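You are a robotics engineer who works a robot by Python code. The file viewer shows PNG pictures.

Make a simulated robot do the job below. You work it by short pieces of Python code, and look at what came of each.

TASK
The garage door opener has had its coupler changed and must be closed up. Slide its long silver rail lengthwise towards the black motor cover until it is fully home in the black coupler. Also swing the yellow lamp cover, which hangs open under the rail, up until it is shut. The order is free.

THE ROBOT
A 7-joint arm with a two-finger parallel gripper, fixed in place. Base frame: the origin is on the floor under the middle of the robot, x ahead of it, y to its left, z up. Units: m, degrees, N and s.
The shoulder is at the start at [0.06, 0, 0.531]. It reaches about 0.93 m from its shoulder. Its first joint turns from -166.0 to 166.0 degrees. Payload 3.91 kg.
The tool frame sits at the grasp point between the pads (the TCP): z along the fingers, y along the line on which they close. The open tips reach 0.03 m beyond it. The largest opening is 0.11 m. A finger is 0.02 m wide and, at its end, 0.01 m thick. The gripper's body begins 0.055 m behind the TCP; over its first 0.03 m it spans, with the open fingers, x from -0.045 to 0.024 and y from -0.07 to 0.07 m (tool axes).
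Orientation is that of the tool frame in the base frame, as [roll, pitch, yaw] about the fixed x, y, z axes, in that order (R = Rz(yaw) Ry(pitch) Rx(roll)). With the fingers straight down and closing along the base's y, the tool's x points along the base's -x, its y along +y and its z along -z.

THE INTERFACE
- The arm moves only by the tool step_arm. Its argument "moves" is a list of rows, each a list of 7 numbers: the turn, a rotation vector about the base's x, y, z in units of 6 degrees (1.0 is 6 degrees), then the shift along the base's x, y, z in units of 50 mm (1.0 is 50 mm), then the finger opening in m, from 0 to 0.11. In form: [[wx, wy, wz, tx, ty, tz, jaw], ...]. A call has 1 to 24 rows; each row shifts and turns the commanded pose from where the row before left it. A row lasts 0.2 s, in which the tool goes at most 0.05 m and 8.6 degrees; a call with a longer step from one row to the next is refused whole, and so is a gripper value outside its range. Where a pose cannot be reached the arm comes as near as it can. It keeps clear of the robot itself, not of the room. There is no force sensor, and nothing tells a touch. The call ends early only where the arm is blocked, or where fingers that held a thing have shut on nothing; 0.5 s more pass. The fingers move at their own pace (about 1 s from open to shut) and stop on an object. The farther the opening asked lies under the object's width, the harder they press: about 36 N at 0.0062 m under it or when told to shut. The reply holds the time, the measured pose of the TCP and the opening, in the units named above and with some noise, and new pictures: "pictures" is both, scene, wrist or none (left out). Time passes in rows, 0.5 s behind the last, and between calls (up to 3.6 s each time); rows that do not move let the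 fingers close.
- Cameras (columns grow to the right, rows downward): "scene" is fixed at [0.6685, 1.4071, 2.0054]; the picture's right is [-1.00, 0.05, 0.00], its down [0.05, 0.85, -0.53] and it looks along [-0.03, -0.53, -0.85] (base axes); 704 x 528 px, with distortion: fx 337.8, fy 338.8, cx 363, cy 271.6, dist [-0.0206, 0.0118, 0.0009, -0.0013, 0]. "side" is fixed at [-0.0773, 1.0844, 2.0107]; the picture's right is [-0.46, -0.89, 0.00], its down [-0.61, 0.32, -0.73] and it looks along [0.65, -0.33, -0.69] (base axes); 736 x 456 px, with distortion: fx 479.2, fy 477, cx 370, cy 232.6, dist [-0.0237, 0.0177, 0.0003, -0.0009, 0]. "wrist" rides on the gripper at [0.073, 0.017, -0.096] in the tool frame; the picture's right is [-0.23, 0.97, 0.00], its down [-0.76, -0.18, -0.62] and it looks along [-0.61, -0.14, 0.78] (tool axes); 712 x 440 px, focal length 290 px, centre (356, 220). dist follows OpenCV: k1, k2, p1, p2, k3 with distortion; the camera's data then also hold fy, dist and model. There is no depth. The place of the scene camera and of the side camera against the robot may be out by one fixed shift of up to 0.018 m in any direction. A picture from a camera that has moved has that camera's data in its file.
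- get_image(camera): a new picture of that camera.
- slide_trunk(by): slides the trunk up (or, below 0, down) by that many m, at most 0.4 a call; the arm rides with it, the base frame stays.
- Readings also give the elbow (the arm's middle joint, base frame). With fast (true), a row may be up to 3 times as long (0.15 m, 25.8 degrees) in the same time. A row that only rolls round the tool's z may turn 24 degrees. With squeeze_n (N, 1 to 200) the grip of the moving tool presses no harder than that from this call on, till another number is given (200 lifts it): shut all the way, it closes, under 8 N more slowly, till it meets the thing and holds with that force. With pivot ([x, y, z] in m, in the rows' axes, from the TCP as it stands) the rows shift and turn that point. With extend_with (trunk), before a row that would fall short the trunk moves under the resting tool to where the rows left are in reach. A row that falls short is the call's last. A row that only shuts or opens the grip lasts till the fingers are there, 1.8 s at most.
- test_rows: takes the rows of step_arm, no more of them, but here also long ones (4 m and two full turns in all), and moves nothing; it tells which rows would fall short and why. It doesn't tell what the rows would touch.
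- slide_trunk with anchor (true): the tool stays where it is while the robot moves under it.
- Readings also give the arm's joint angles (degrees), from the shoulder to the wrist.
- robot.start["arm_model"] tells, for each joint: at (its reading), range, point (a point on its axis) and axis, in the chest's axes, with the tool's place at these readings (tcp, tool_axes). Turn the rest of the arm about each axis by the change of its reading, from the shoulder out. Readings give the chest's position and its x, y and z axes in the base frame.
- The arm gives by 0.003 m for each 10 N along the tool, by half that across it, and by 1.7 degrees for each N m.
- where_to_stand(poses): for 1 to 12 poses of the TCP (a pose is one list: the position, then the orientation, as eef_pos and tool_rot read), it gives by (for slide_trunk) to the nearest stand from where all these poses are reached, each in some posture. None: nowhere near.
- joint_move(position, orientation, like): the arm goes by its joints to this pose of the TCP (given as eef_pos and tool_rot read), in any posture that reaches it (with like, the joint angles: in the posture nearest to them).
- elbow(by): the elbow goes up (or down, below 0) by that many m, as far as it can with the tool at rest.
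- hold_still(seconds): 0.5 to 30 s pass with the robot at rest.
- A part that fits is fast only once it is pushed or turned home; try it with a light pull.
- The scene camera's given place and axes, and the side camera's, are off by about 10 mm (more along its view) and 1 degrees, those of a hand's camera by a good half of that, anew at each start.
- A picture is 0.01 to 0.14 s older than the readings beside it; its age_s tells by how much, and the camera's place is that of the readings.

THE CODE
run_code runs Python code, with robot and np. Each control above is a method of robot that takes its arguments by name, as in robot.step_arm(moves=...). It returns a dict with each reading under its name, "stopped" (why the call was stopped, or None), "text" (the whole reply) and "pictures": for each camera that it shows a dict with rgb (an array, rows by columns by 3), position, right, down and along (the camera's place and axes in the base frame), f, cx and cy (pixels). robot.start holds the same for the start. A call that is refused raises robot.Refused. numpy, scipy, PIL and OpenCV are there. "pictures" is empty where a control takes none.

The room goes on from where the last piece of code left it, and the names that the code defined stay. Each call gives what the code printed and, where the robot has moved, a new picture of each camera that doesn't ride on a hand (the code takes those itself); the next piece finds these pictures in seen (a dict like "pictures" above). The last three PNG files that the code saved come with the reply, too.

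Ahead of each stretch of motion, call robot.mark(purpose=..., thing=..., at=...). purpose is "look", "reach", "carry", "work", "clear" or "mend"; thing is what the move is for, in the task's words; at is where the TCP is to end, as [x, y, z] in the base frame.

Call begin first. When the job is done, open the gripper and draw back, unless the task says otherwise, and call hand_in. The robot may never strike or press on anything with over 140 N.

Request:
begin()

```text
The code runs in /workdir/runs/start0.
t: 0.0
eef_pos: [0.3342, 0.048, 0.8305]
tool_rot: [-179.8, 0.0, 180.0]
opening: 0.1099
joint angles: [-6.1, -12.6, 2.7, 86.6, 0.6, 105.9, 8.8]
elbow: [0.0145, -0.0019, 0.9046]
trunk travel left (down, up): [-0.086, 0.104]
chest position: [-0.0001, 0.0004, 0.5315]
chest axes: [[1.0, 0.0, -0.0004], [0.0, 1.0, -0.0012], [0.0004, 0.0012, 1.0]]
at 0 s; pictures: scene, side
```

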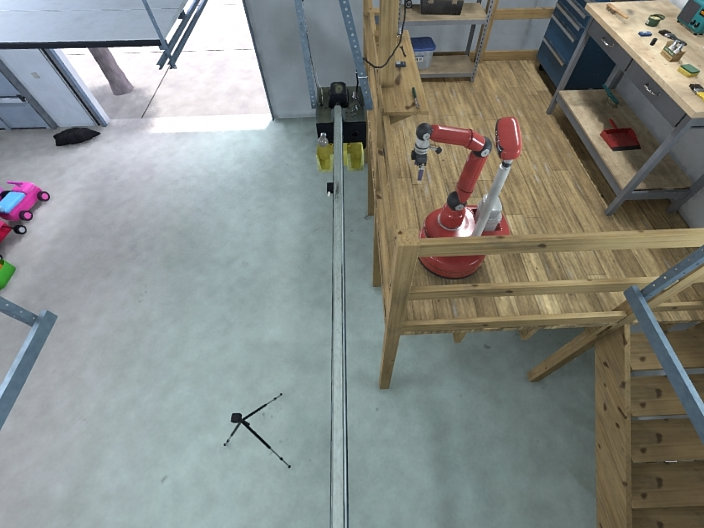

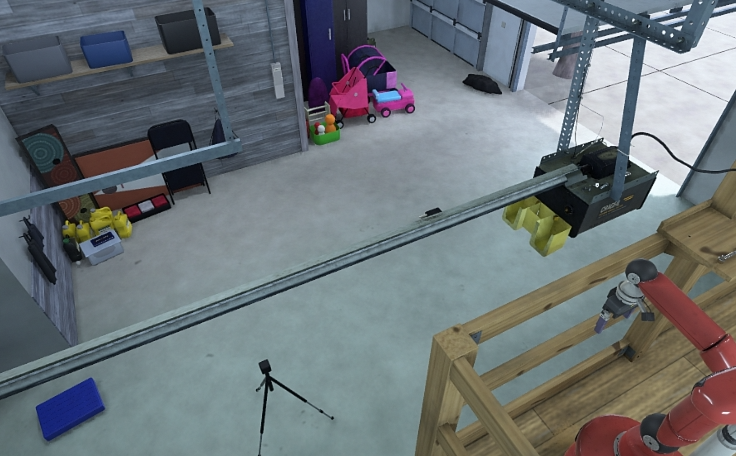

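```python
from PIL import Image
import cv2
print(robot.start.keys())
print(robot.start['arm_model'])
P={}
for c in ['scene','side','wrist']:
    r=robot.get_image(camera=c)
    p=r['pictures'][c]; P[c]=p
    print(c,{k:v for k,v in p.items() if k!='rgb'})
def crop(p,box,s,name):
    im=Image.fromarray(p['rgb'] if isinstance(p,dict) else p).crop(box)
    im=im.resize((int(im.width*s),int(im.height*s)),Image.BICUBIC); im.save(name)
crop(P['scene'],(290,50,450,220),6,'a.png')
crop(P['side'],(470,110,690,290),5,'b.png')
crop(P['wrist'],(0,0,712,440),1.5,'c.png')
```

```text
dict_keys(['stopped', 'text', 't', 'eef_pos', 'tool_rot', 'opening', 'joint angles', 'elbow', 'trunk travel left (down, up)', 'chest position', 'chest axes', 'pictures', 'arm_model'])
{'at': [-6.05, -12.56, 2.68, 86.62, 0.62, 105.92, 8.84], 'range': [[-164.0, 164.0], [-84.0, 118.0], [-147.0, 147.0], [2.0, 147.0], [-164.0, 164.0], [-115.0, 115.0], [-172.0, 172.0]], 'point': [[0.0599, -0.0004, -0.1673], [0.0598, -0.0007, 0.0002], [0.0355, -0.0034, 0.1099], [0.0154, -0.004, 0.3739], [0.1101, 0.011, 0.4409], [0.3333, 0.0457, 0.5055], [0.3334, 0.0458, 0.4355]], 'axis': [[0.0004, 0.0012, -1.0], [-0.1055, 0.9944, 0.0012], [-0.2166, -0.0241, 0.976], [-0.1507, 0.9885, -0.009], [0.9501, 0.1474, 0.275], [-0.1537, 0.9881, 0.0015], [0.0004, 0.0015, -1.0]], 'slides': [False, False, False, False, False, False, False], 'tcp': [0.3334, 0.046, 0.3005], 'tool_axes': [[-1.0, 0.0, -0.0004], [0.0, 1.0, 0.0015], [0.0004, 0.0015, -1.0]]}
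scene {'position': array([0.6685, 1.4071, 2.0054]), 'right': array([-0.9986,  0.0534,  0.    ]), 'down': array([ 0.0452,  0.8454, -0.5322]), 'along': array([-0.0284, -0.5315, -0.8466]), 'f': 337.8, 'cx': 363.0, 'cy': 271.6, 'fy': 338.8, 'dist': array([-0.0206,  0.0118,  0.0009, -0.0013,  0.    ]), 'model': 'radial', 'age_s': 0.076}
side {'position': array([-0.0773,  1.0844,  2.0107]), 'right': array([-0.46  , -0.8879,  0.    ]), 'down': array([-0.6096,  0.3159, -0.7271]), 'along': array([ 0.6456, -0.3345, -0.6866]), 'f': 479.2, 'cx': 370.0, 'cy': 232.6, 'fy': 477.0, 'dist': array([-0.0237,  0.0177,  0.0003, -0.0009,  0.    ]), 'model': 'radial', 'age_s': 0.057}
wrist {'position': array([0.2603, 0.0639, 0.9252]), 'right': array([ 0.2284,  0.9735, -0.0016]), 'down': array([ 0.7614, -0.1776,  0.6235]), 'along': array([ 0.6067, -0.1436, -0.7818]), 'f': 290.5, 'cx': 356.0, 'cy': 220.0, 'age_s': 0.033}
at 0 s; pictures: a.png, b.png, c.png
```

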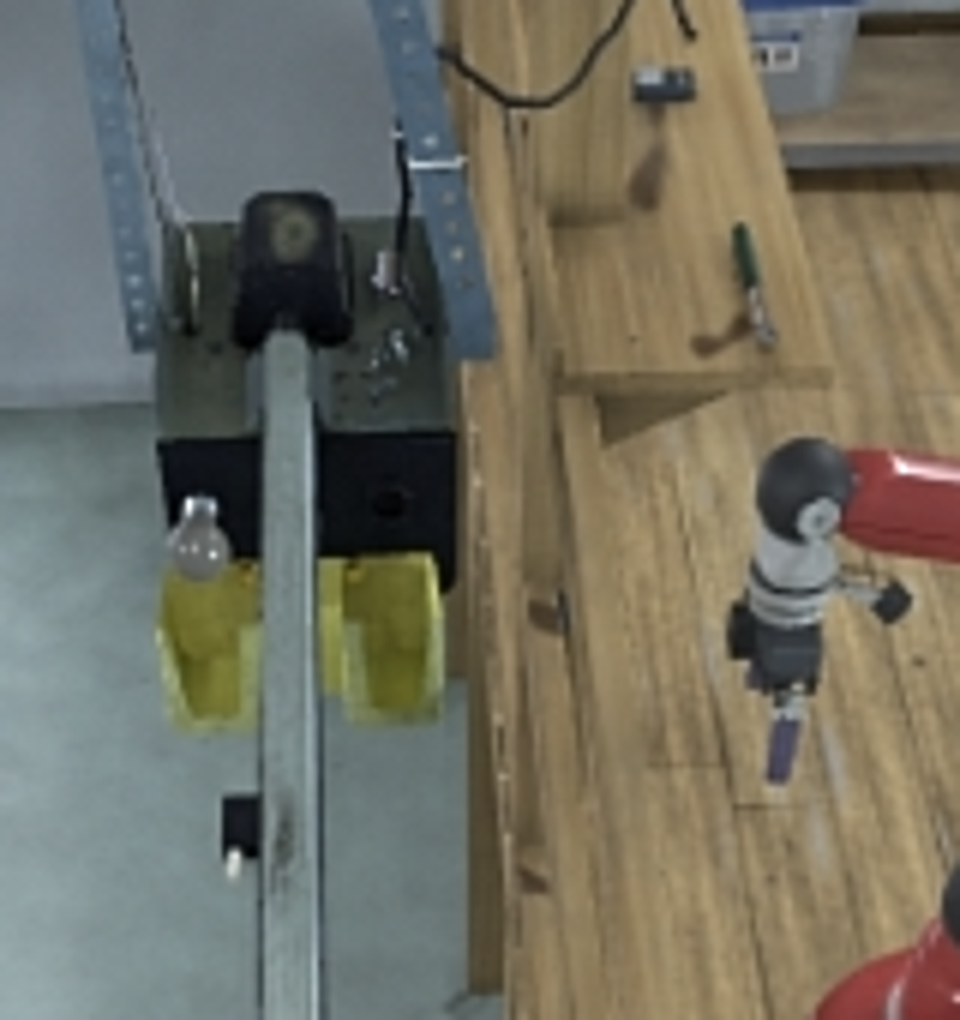

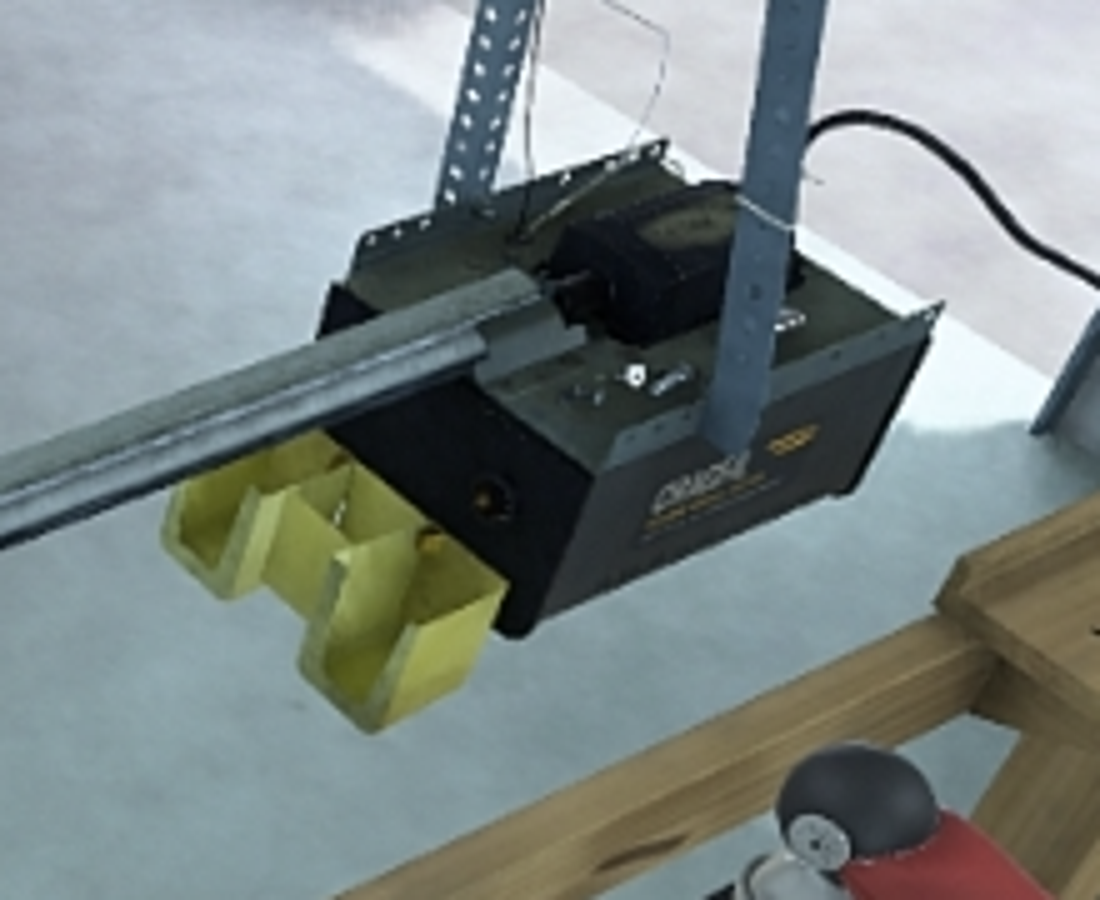

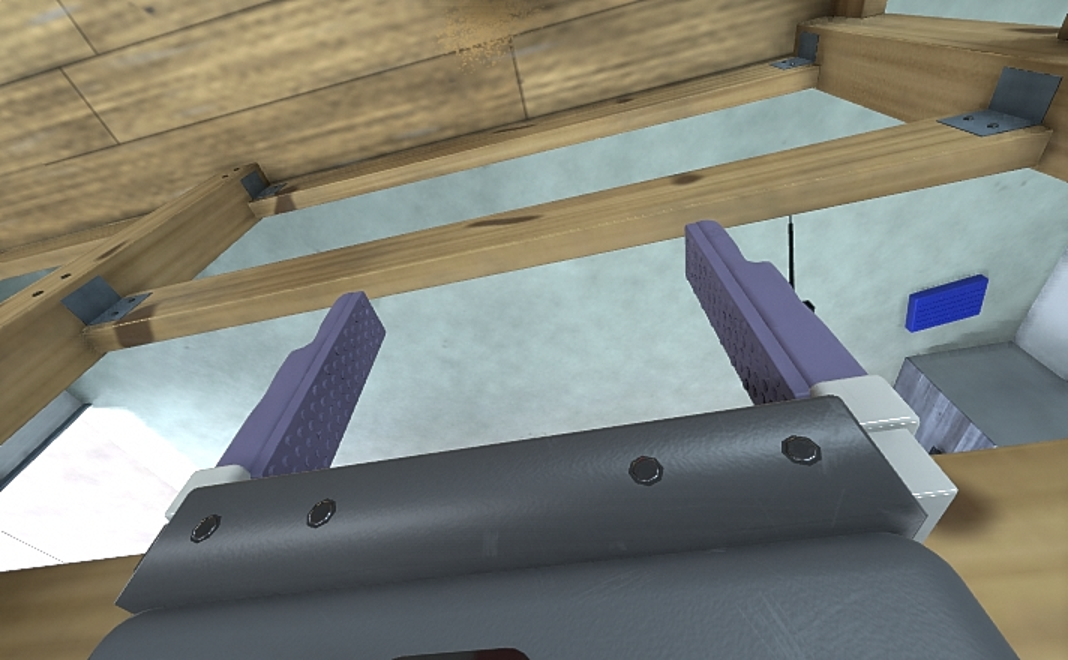

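```python
from scipy.spatial.transform import Rotation as Rot
def ray(p,u,v):
    K=np.array([[p['f'],0,p['cx']],[0,p.get('fy',p['f']),p['cy']],[0,0,1]])
    d=np.array(p.get('dist',np.zeros(5)),float)
    x,y=cv2.undistortPoints(np.array([[[u,v]]],float),K,d)[0,0]
    r=x*np.array(p['right'])+y*np.array(p['down'])+np.array(p['along'])
    return np.array(p['position'],float),r/np.linalg.norm(r)
def proj(p,X):
    X=np.atleast_2d(X)-p['position']
    c=np.stack([X@p['right'],X@p['down'],X@p['along']],1)
    K=np.array([[p['f'],0,p['cx']],[0,p.get('fy',p['f']),p['cy']],[0,0,1]])
    d=np.array(p.get('dist',np.zeros(5)),float)
    return cv2.projectPoints(c,np.zeros(3),np.zeros(3),K,d)[0][:,0]
def tri(*obs):
    A=np.zeros((3,3));b=np.zeros(3);rs=[]
    for p,u,v in obs:
        o,r=ray(p,u,v);M=np.eye(3)-np.outer(r,r);A+=M;b+=M@o;rs.append((o,M))
    X=np.linalg.solve(A,b)
    return X.round(4),[round(float(np.linalg.norm(M@(X-o))),4) for o,M in rs]
def hit(p,u,v,ax,val):
    o,r=ray(p,u,v);return (o+r*(val-o[ax])/r[ax]).round(4)
def avg(c,n=12):
    ims=[robot.get_image(camera=c)['pictures'][c] for i in range(n)]
    p=dict(ims[-1]);p['rgb']=np.mean([i['rgb'] for i in ims],0).round().astype(np.uint8);return p
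S=avg('scene');D=avg('side')
def sc(u,v):return (S,290+u/6-.5,50+v/6-.5)
def sd(u,v):return (D,470+u/5-.5,110+v/5-.5)
for n,a,b in [('top front near',(455,432),(595,472)),('top front far',(160,440),(335,285)),('rail end',(287,333),(527,278)),('bot front near',(455,585),(520,637)),
 ('cover hinge near',(432,555),(507,582)),('cover near tip top',(437,625),(412,628)),('cover near tip bot',(435,720),(375,732)),('cover far tip bot',(175,730),(165,540)),('cover far tip top',(158,635),(180,487)),('socket',(390,500),(490,497)),('shelf corner',(560,375),(962,557))]:
    print(n,tri(sc(*a),sd(*b)))
def gam(p,g=0.6):
    return (255*(p['rgb']/255.)**g).astype(np.uint8)
crop(gam(S),(305,70,385,200),9,'a.png')
crop(gam(D),(490,130,640,265),8,'b.png')
crop(D,(400,180,736,456),3.5,'c.png')
print(robot.get_image(camera='side')['text'])
```

```text
top front near (array([0.5868, 0.0166, 1.0892]), [0.0153, 0.0153])
top front far (array([0.808 , 0.0189, 1.0886]), [0.0123, 0.0123])
rail end (array([ 0.7088, -0.0319,  1.1397]), [0.0128, 0.0128])
bot front near (array([0.5868, 0.0246, 0.9572]), [0.0145, 0.0145])
cover hinge near (array([0.6055, 0.0307, 0.9913]), [0.0149, 0.0149])
cover near tip top (array([0.6058, 0.1069, 0.9848]), [0.0148, 0.0148])
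cover near tip bot (array([0.6077, 0.1038, 0.8889]), [0.0148, 0.0148])
cover far tip bot (array([0.8182, 0.1056, 0.8899]), [0.0147, 0.0147])
cover far tip top (array([0.819 , 0.0971, 0.9551]), [0.0027, 0.0027])
socket (array([0.6371, 0.0312, 1.04  ]), [0.0128, 0.0128])
shelf corner (array([ 0.4829, -0.2265,  0.9908]), [0.0265, 0.0265])
taken
at 0 s; pictures: a.png, b.png, c.png
```

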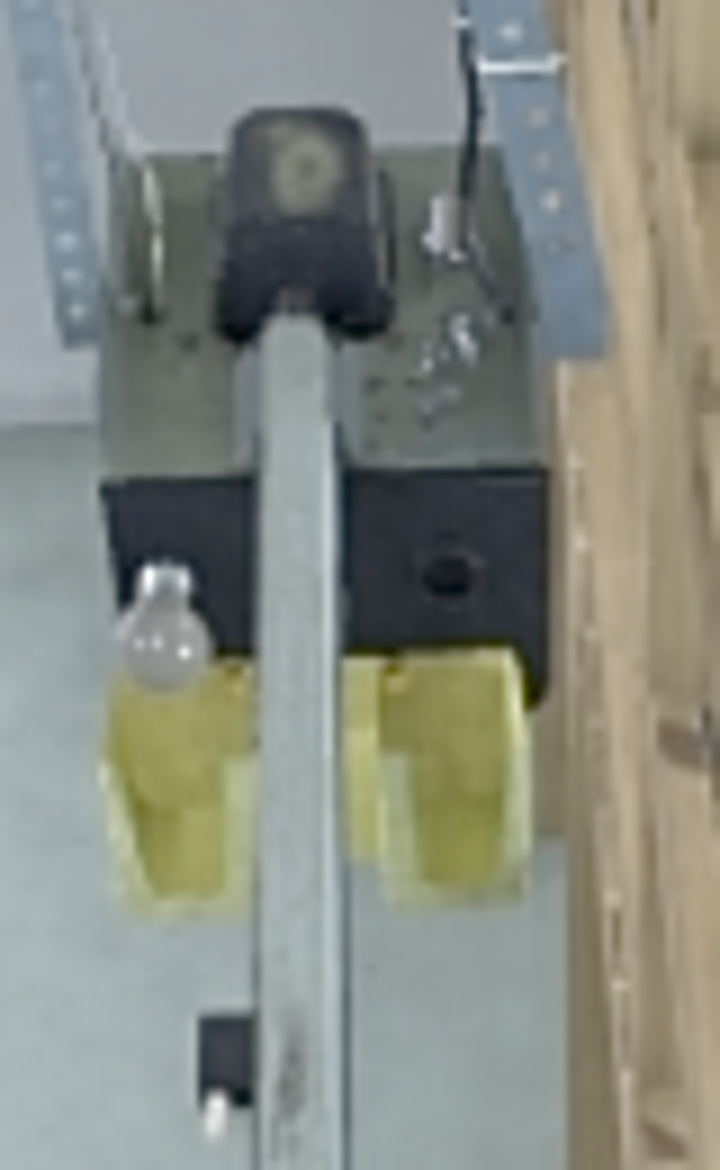

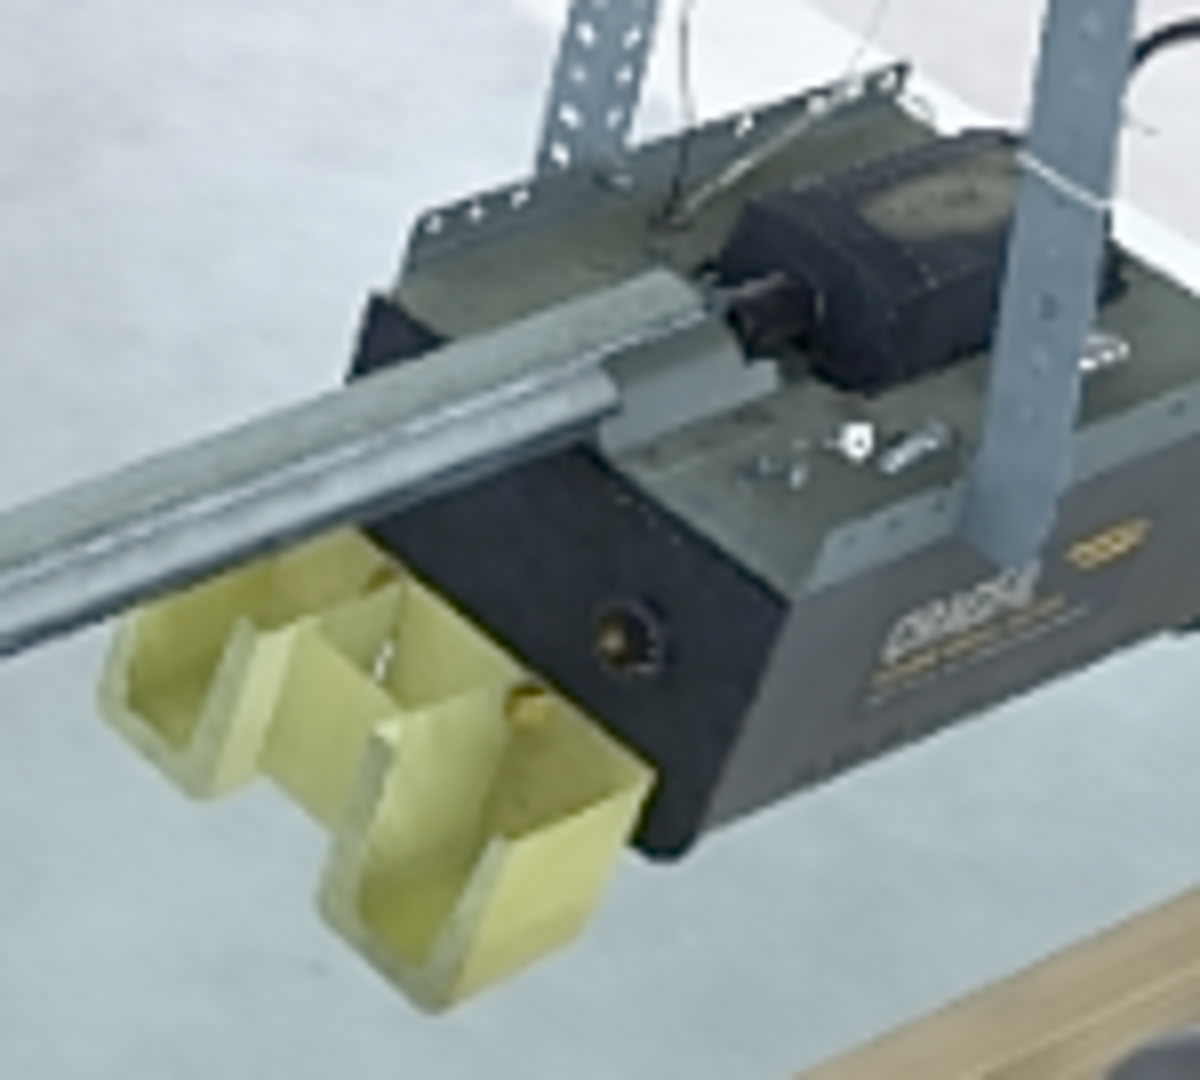

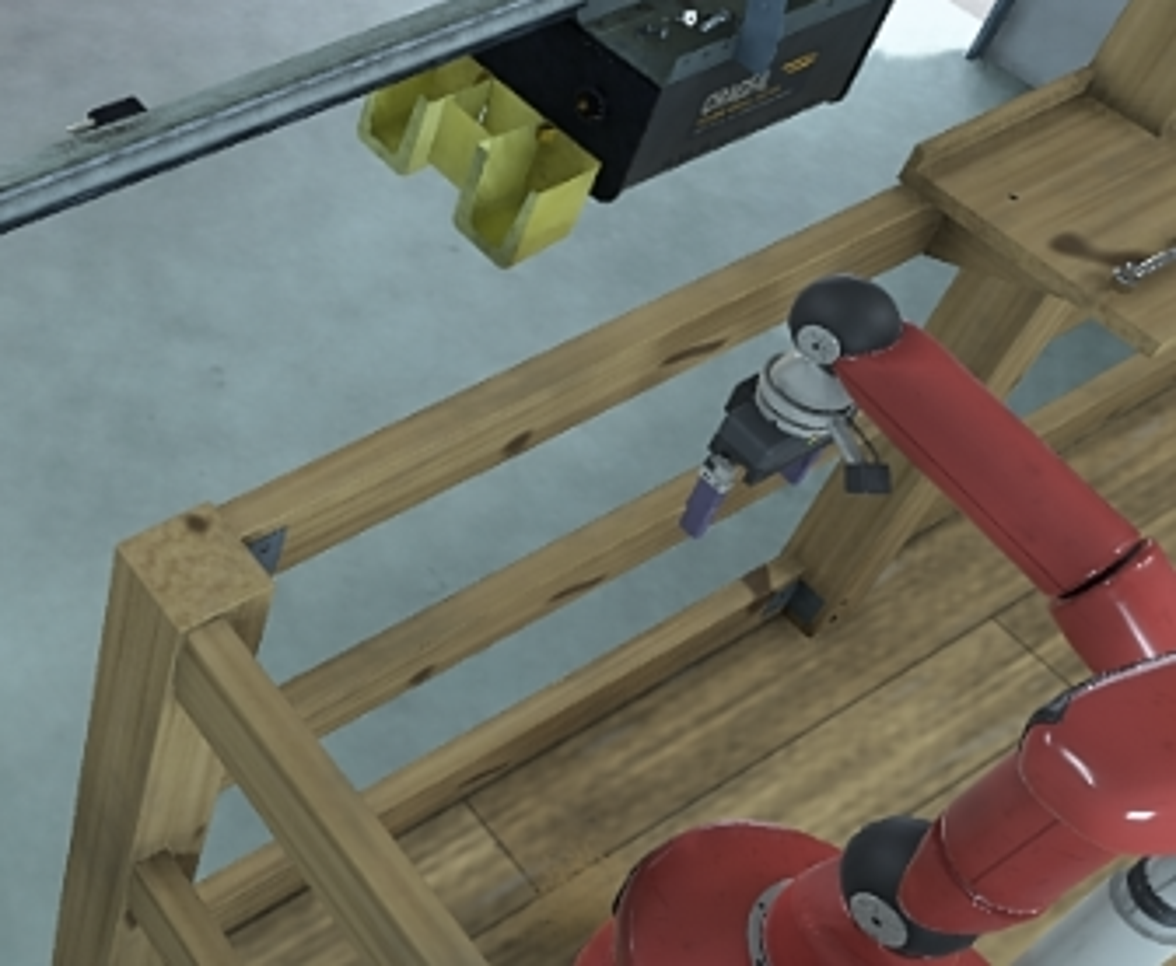

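```python
from PIL import ImageDraw
def overlay(p,box,s,name,pts=(),lines=(),g=0.75,grid=0):
    im=Image.fromarray(gam(p,g)).crop(box)
    im=im.resize((int(im.width*s),int(im.height*s)),Image.BICUBIC)
    d=ImageDraw.Draw(im)
    f=lambda q:((q[0]+.5-box[0])*s,(q[1]+.5-box[1])*s)
    if grid:
        for u in range((box[0]//grid+1)*grid,box[2],grid):
            x=f((u,0))[0];d.line([(x,0),(x,8)],fill=(255,0,0));d.text((x+2,8),str(u),fill=(255,0,0))
        for v in range((box[1]//grid+1)*grid,box[3],grid):
            y=f((0,v))[1];d.line([(0,y),(8,y)],fill=(255,0,0));d.text((10,y-4),str(v),fill=(255,0,0))
    if len(pts):
        for q in proj(p,np.array(pts,float)):
            x,y=f(q);d.ellipse([x-3,y-3,x+3,y+3],outline=(0,255,0),width=2)
    for L in lines:
        d.line([f(q) for q in proj(p,np.array(L,float))],fill=(255,0,255),width=1)
    im.save(name)
tcp=np.array([0.3335,0.047,0.8315])
pts=[tcp+[dx,dy,-0.03] for dx in(-.01,.01) for dy in(-.065,-.055,.055,.065)]+[[0.3333,0.046,1.037],P['wrist']['position'],[0.0153,-0.004,0.905],[0.06,0,0.5315]]
overlay(S,(395,105,535,285),6,'a.png',pts,grid=10)
overlay(D,(576,245,736,456),5,'b.png',pts,grid=10)
overlay(S,(360,200,480,400),5,'c.png',grid=10)
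```

```text
at 0 s; pictures: a.png, b.png, c.png
```

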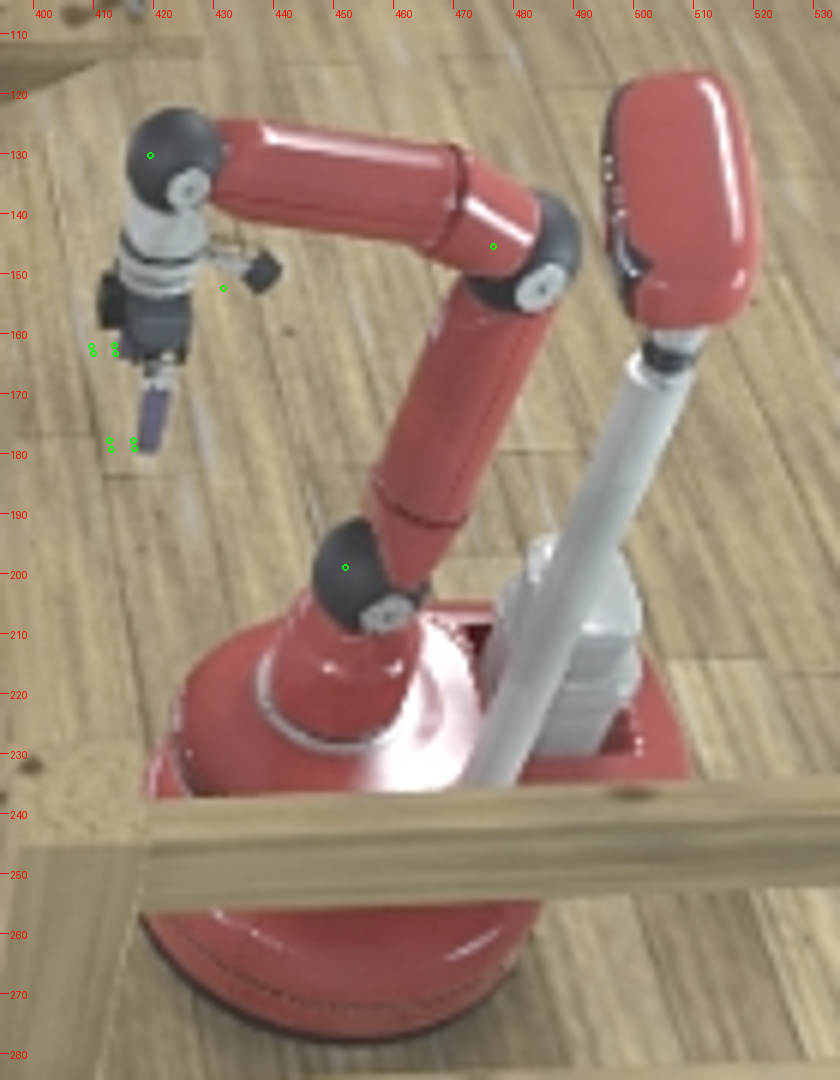

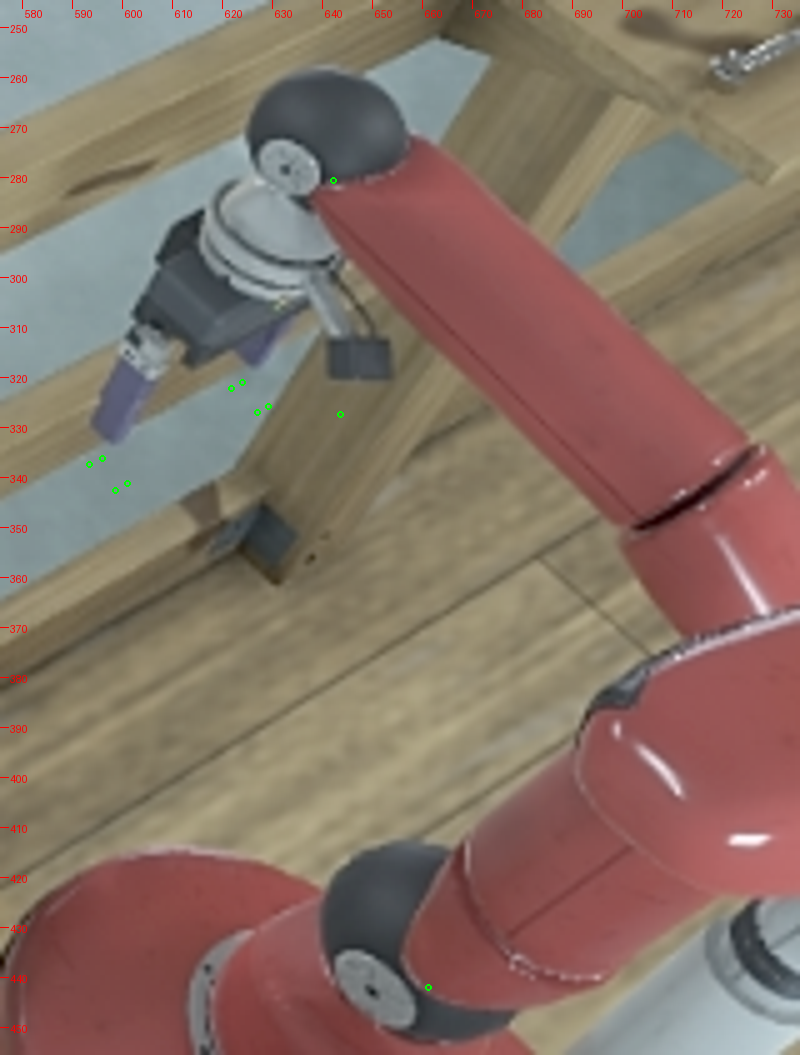

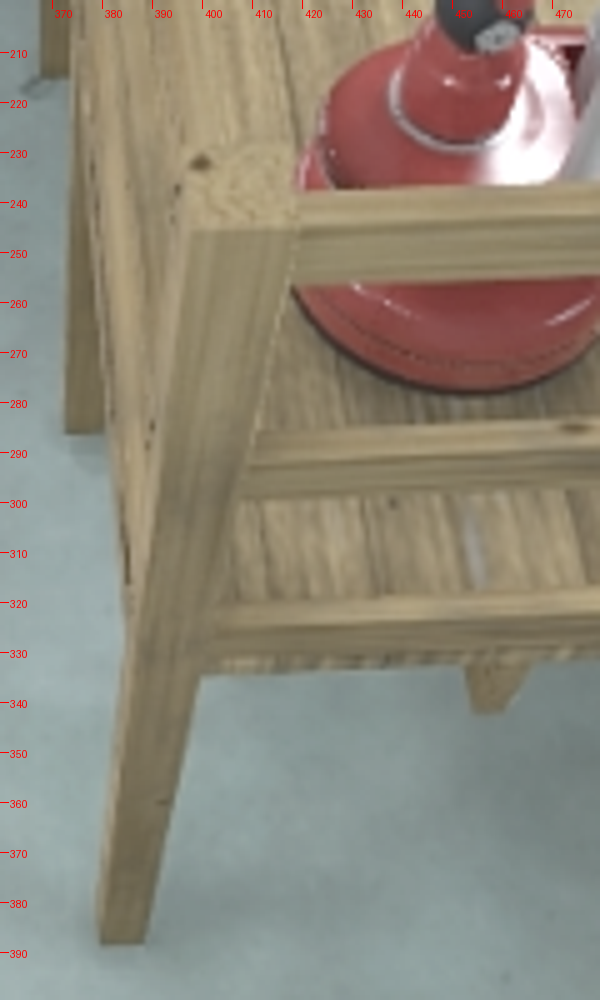

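```python
def multi(items,name):
    ims=[]
    for p,box,s in items:
        overlay(p,box,s,'t.png',grid=10);ims.append(Image.open('t.png').copy())
    W=sum(i.width for i in ims);H=max(i.height for i in ims)
    o=Image.new('RGB',(W,H));x=0
    for i in ims:o.paste(i,(x,0));x+=i.width
    import os;os.remove('t.png');o.save(name)
multi([(S,(210,380,310,480),7),(D,(245,350,345,456),7)],'a.png')
multi([(S,(0,110,120,240),6),(D,(360,50,530,130),5)],'b.png')
multi([(S,(360,30,440,130),8),(D,(640,170,736,290),7)],'c.png')
```

```text
at 0 s; pictures: a.png, b.png, c.png
```

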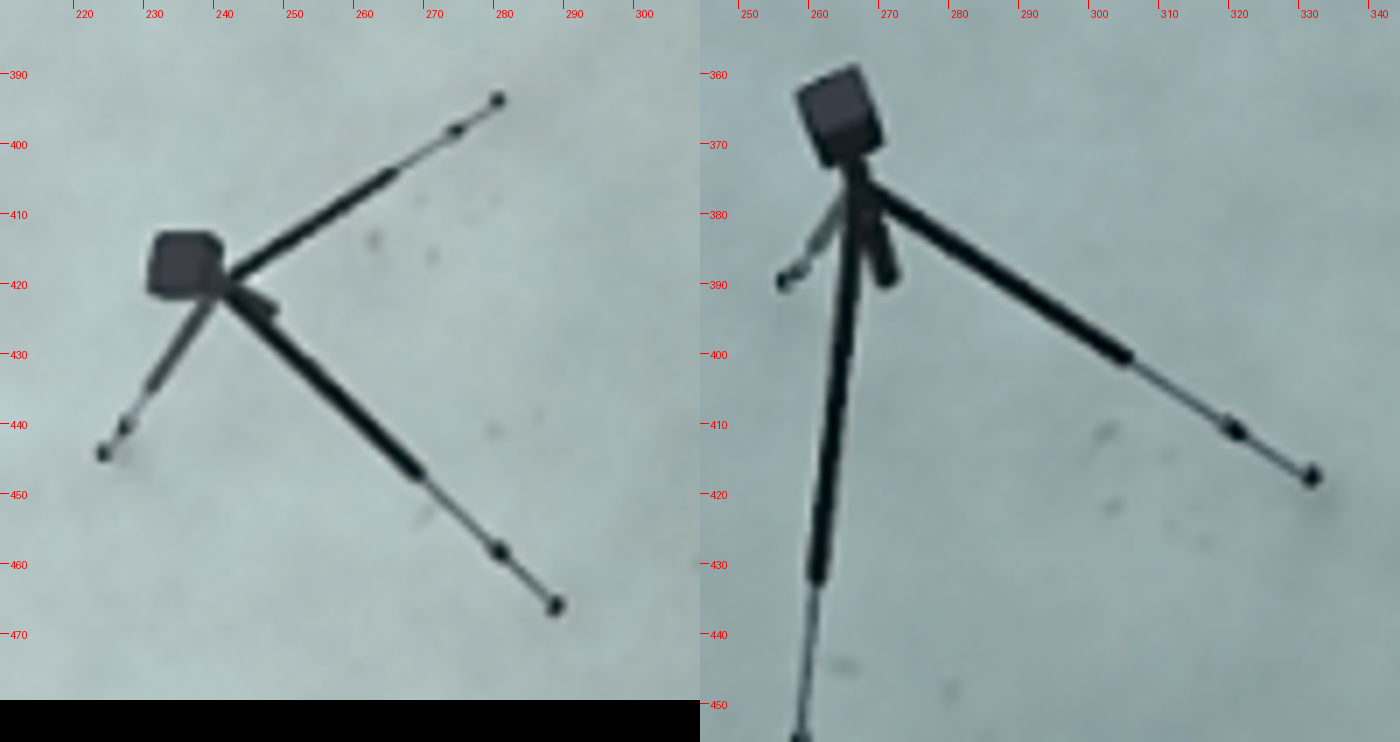

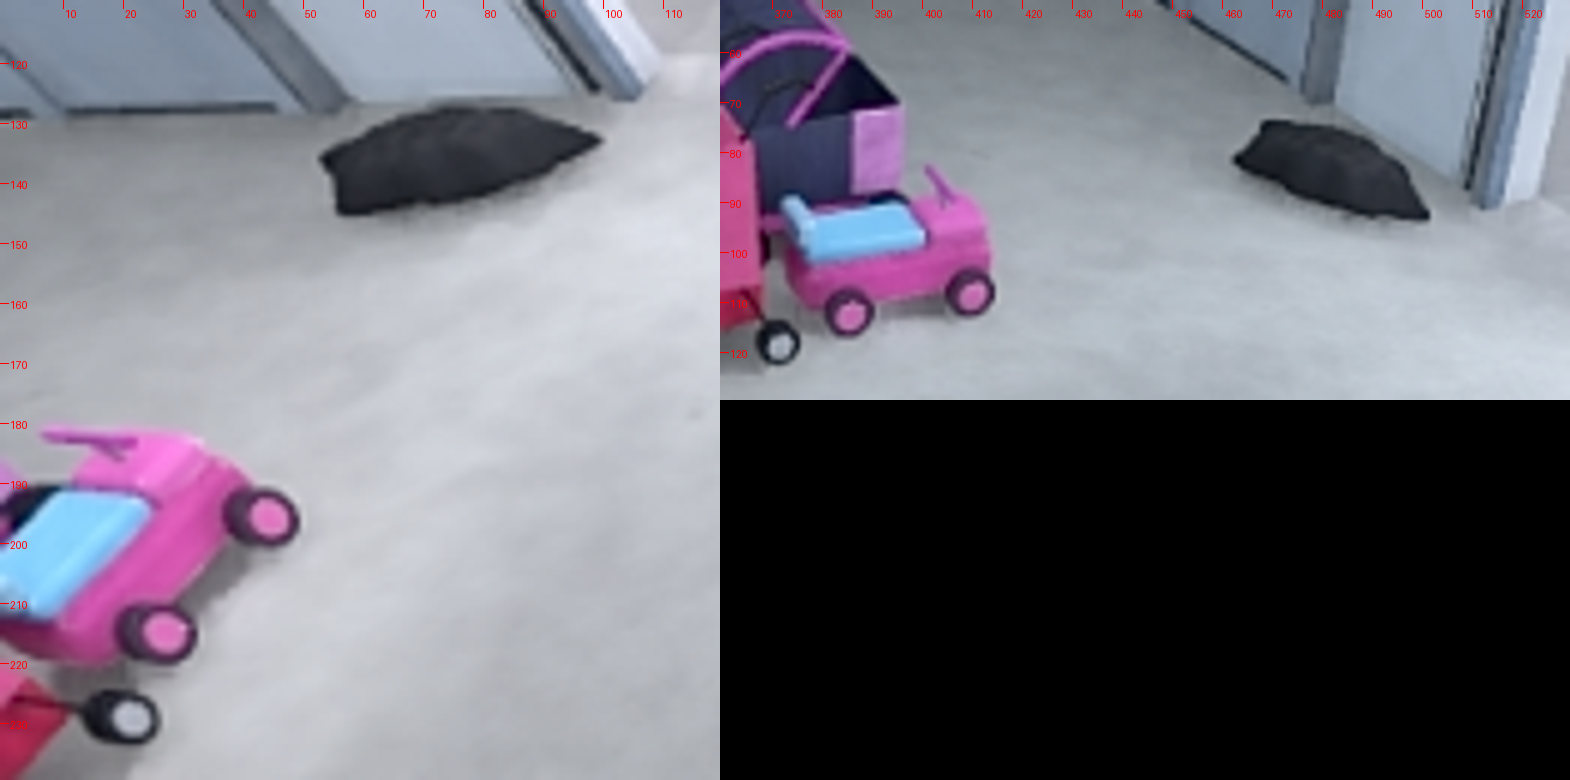

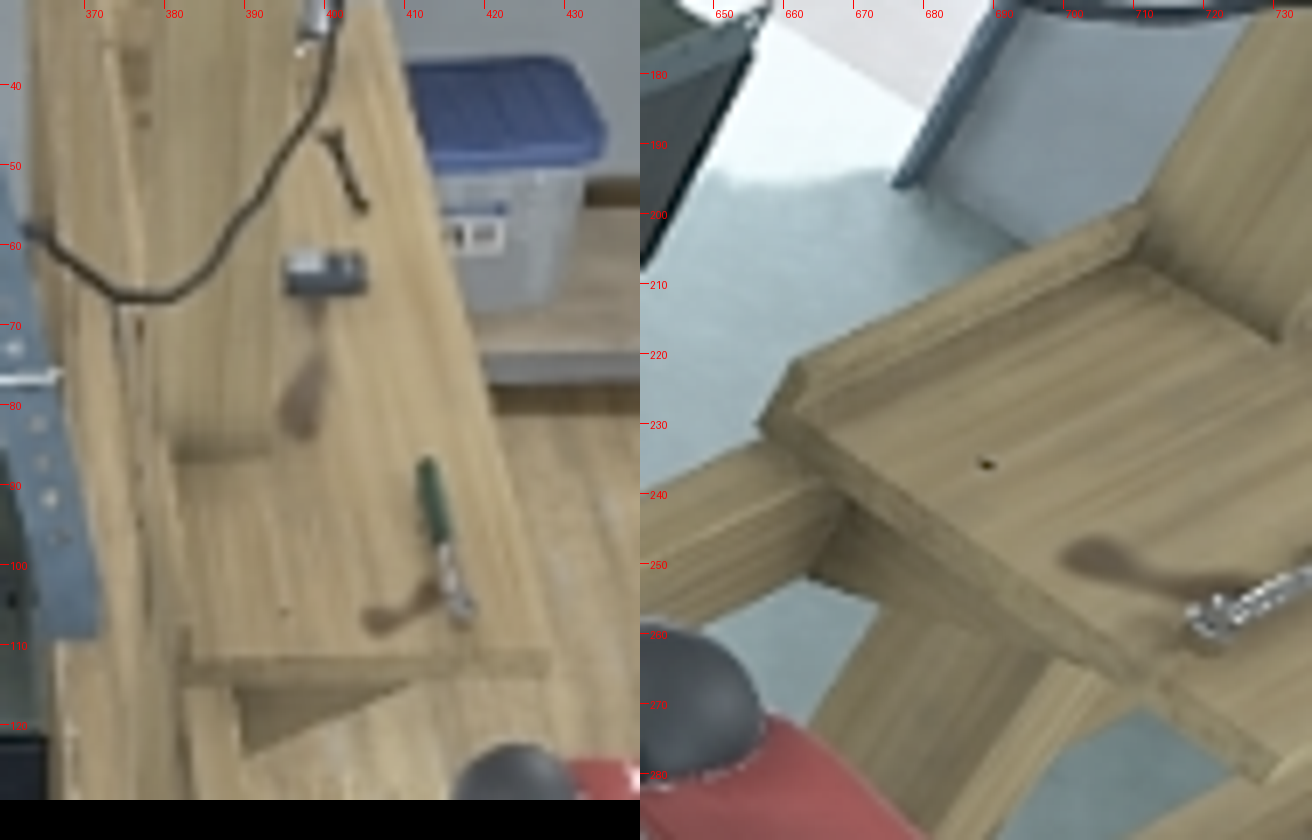

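```python
from scipy.optimize import least_squares
def px(box,s,u,v,off=0):return np.array([box[0]+(u-off)/s-.5,box[1]+v/s-.5])
pairs={}
for n,a,b in [('f1',(498,100),(1311,477)),('f1b',(456,131),(1236,430)),('f2',(103,453),(783,282)),('f3b',(500,552),(800,741))]:
    pairs[n]=(px((210,380),7,*a),px((245,350),7,*b,700))
for n,a,b in [('w1',(269,519),(970,294)),('w2',(166,635),(848,314)),('w3',(131,718),(778,345)),('bag',(602,140),(1429,217))]:
    pairs[n]=(px((0,110),6,*a),px((360,50),5,*b,720))
for n,a,b in [('dot',(284,611),(987,464)),('knot',(378,620),(1088,555)),('shelfc',(551,650),(1283,757))]:
    pairs[n]=(px((360,30),8,*a),px((640,170),7,*b,640))
for n,a,b in [('pk',(200,163),(197,522)),('pc1',(190,230),(117,548)),('pc2',(298,228),(186,632))]:
    pairs[n]=(px((360,200),5,*a),px((400,180),3.5,*b))
for n,a,b in [('tfn',(548,467),(790,603)),('tff',(101,484),(373,292)),('sock',(450,573),(628,635)),('chn',(520,652),(655,770))]:
    pairs[n]=(px((305,70),9,*a),px((490,130),8,*b))
pairs['cam']=(px((395,105),6,262,272),px((576,245),5,360,358))
def adj(p,x):
    q=dict(p);R=Rot.from_rotvec(x[:3]).as_matrix()
    for k in('right','down','along'):q[k]=R@p[k]
    q['position']=p['position']+x[3:6];return q
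names=list(pairs)
X0=np.array([tri((S,*pairs[n][0]),(D,*pairs[n][1]))[0] for n in names])
def res(x):
    s=adj(S,x[:6]);d=adj(D,x[6:12]);r=[x[:3]/.012,x[3:6]/.012,x[6:9]/.012,x[9:12]/.012]
    X=x[15:].reshape(-1,3)
    r.append(((proj(s,X)-[pairs[n][0] for n in names])/.5).ravel());r.append(((proj(d,X)-[pairs[n][1] for n in names])/.5).ravel())
    K=np.array([[0.3335,0.112,0.8015],np.array([0.3333,0.0465,1.037])+x[12]*np.array([-.1537,.9881,0]),np.array([0.06,0,0.5315])+x[13]*np.array([-.1055,.9944,0]),np.array([0.0153,-0.003,0.905])+x[14]*np.array([-.1507,.9885,-.009])])
    r.append(((proj(s,K)-[px((395,105),6,*a) for a in[(146,453),(188,189),(386,612),(540,288)]])/.5).ravel())
    r.append(((proj(d,K[:3])-[px((576,245),5,*a) for a in[(102,437),(286,169),(373,990)]])/.5).ravel())
    r.append((x[12:15]-.055)/.02)
    i=names.index
    r.append([(X[i('f1'),2]-X[i('f2'),2])/.005,(X[i('w1'),2]-X[i('w2'),2])/.005,(X[i('tfn'),2]-X[i('tff'),2])/.002,(X[i('w1'),2]-X[i('f1'),2]-.05)/.03])
    return np.concatenate(r)
sol=least_squares(res,np.r_[np.zeros(12),[.05]*3,X0.ravel()])
print(sol.cost,sol.x[:15].round(4));print(sol.fun.round(1))
xs,xd=sol.x[:6],sol.x[6:12]
S2,D2=adj(S,xs),adj(D,xd)
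for n,X in zip(names,sol.x[15:].reshape(-1,3)):print(n,X.round(3))
def sc(u,v):return (S2,*px((305,70),9,u,v))
def sd(u,v):return (D2,*px((490,130),8,u,v))
for n,a,b in [('rail end',(293,315),(683,280)),('bot front near',(545,700),(680,860)),
 ('cover hinge near',(520,652),(655,770)),('cover near tip top',(527,745),(500,838)),('cover near tip bot',(522,900),(440,1015)),('near lobe tip bot inner',(385,903),(320,905)),('near lobe tip top inner',(385,750),(378,725)),('cover far tip bot',(128,915),(100,705)),('far lobe inner top',(235,755),(245,622)),]:
    print(n,tri(sc(*a),sd(*b)))
```

```text
7.470887776803322 [-0.003  -0.0088  0.006  -0.0002 -0.0022 -0.0019  0.0116  0.0031 -0.0108
 -0.0042  0.0037  0.0018  0.0381  0.058   0.0482]
[-0.3 -0.7  0.5 -0.  -0.2 -0.2  1.   0.3 -0.9 -0.3  0.3  0.1  0.2  0.3
 -0.  -0.   0.3  0.3 -0.5 -1.  -0.1  0.1 -0.2  0.1  0.1  0.4 -0.1 -0.2
  0.2  0.5  0.   0.1 -0.1 -0.3 -0.  -0.   0.3  0.7 -0.5 -1.1  0.1 -0.2
 -0.1 -0.  -0.  -0.1 -0.3 -1.   0.   0.   0.1 -0.2 -0.   0.   0.1 -0.3
 -0.6  0.6  0.1  0.   0.2  0.2  0.2 -0.5 -0.1  0.2  0.1 -0.3  0.  -0.1
 -0.1  0.2 -0.   0.   0.3 -0.4 -0.4  0.7 -0.1  0.   0.   0.1 -0.   0.1
 -0.3  0.6  0.  -0.  -0.1  0.2  0.2  0.6  0.2  1.   0.4 -0.2 -0.4 -0.7
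  0.5  0.2  0.3 -0.4 -0.8  0.1 -0.3  0.  -0.  -0.1  0.4]
f1 [ 1.46   0.618 -1.387]
f1b [ 1.485  0.682 -1.265]
f2 [ 1.935  1.035 -1.387]
f3b [ 1.383  1.177 -1.238]
w1 [ 4.943 -2.171 -1.326]
w2 [ 5.007 -1.821 -1.325]
w3 [ 4.966 -1.581 -1.328]
bag [ 4.772 -3.654 -1.387]
dot [ 0.417 -0.349  0.92 ]
knot [ 0.354 -0.331  0.923]
shelfc [ 0.238 -0.302  0.917]
pk [0.486 0.531 0.912]
pc1 [0.5   0.596 0.905]
pc2 [0.413 0.592 0.903]
tfn [ 0.597 -0.028  1.048]
tff [ 0.83  -0.026  1.048]
sock [ 0.65  -0.015  0.996]
chn [ 0.614 -0.011  0.951]
cam [0.252 0.067 0.947]
rail end (array([ 0.7252, -0.0795,  1.1033]), [0.0008, 0.0008])
bot front near (array([ 0.5998, -0.0274,  0.9052]), [0.0009, 0.0009])
cover hinge near (array([ 0.6143, -0.0098,  0.9512]), [0.0017, 0.0017])
cover near tip top (array([0.614 , 0.0739, 0.9539]), [0.0001, 0.0001])
cover near tip bot (array([0.6174, 0.0671, 0.8444]), [0.0001, 0.0001])
near lobe tip bot inner (array([0.6938, 0.0636, 0.8421]), [0.001, 0.001])
near lobe tip top inner (array([0.6892, 0.0693, 0.9516]), [0.0007, 0.0007])
cover far tip bot (array([0.8371, 0.0684, 0.8461]), [0.0001, 0.0001])
far lobe inner top (array([0.7678, 0.0706, 0.9508]), [0.0012, 0.0012])
at 0 s; pictures: none, as the robot has not moved
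```

```python
for n,a in [('hinge top',(655,770)),('back bot',(580,940)),('front bot',(440,1015)),('front top',(500,838))]:
    print(n,hit(*sd(*a),0,0.614))
print('switch tip',tri(sc(214,1135),(D2,*px((400,180),3.5,68,128))))
print('switch corner',tri(sc(200,1016),(D2,*px((400,180),3.5,136,96))))
for a in [(215,505),(560,340),(895,187),(240,540),(560,378),(925,212)]:
    print('railing top',hit(D2,*px((400,180),3.5,*a),2,0.903))
overlay(D2,(400,170,540,250),9,'a.png',grid=10)
multi([(S2,(315,90,365,210),9),(S2,(315,400,365,520),9)],'b.png')
overlay(D2,(545,140,625,200),14,'c.png',grid=5,g=0.5)
```

```text
hinge top [ 0.614  -0.0097  0.9536]
back bot [ 0.614  -0.0033  0.858 ]
front bot [0.614  0.0721 0.85  ]
front top [0.614  0.0739 0.9537]
switch tip (array([0.7623, 0.4891, 1.0928]), [0.0004, 0.0004])
switch corner (array([0.769 , 0.4179, 1.0927]), [0.0001, 0.0001])
railing top [0.4971 0.5044 0.903 ]
railing top [0.4959 0.1378 0.903 ]
railing top [ 0.4871 -0.2829  0.903 ]
railing top [0.4607 0.5067 0.903 ]
railing top [0.4638 0.1686 0.903 ]
railing top [ 0.4506 -0.2789  0.903 ]
at 0 s; pictures: a.png, b.png, c.png
```

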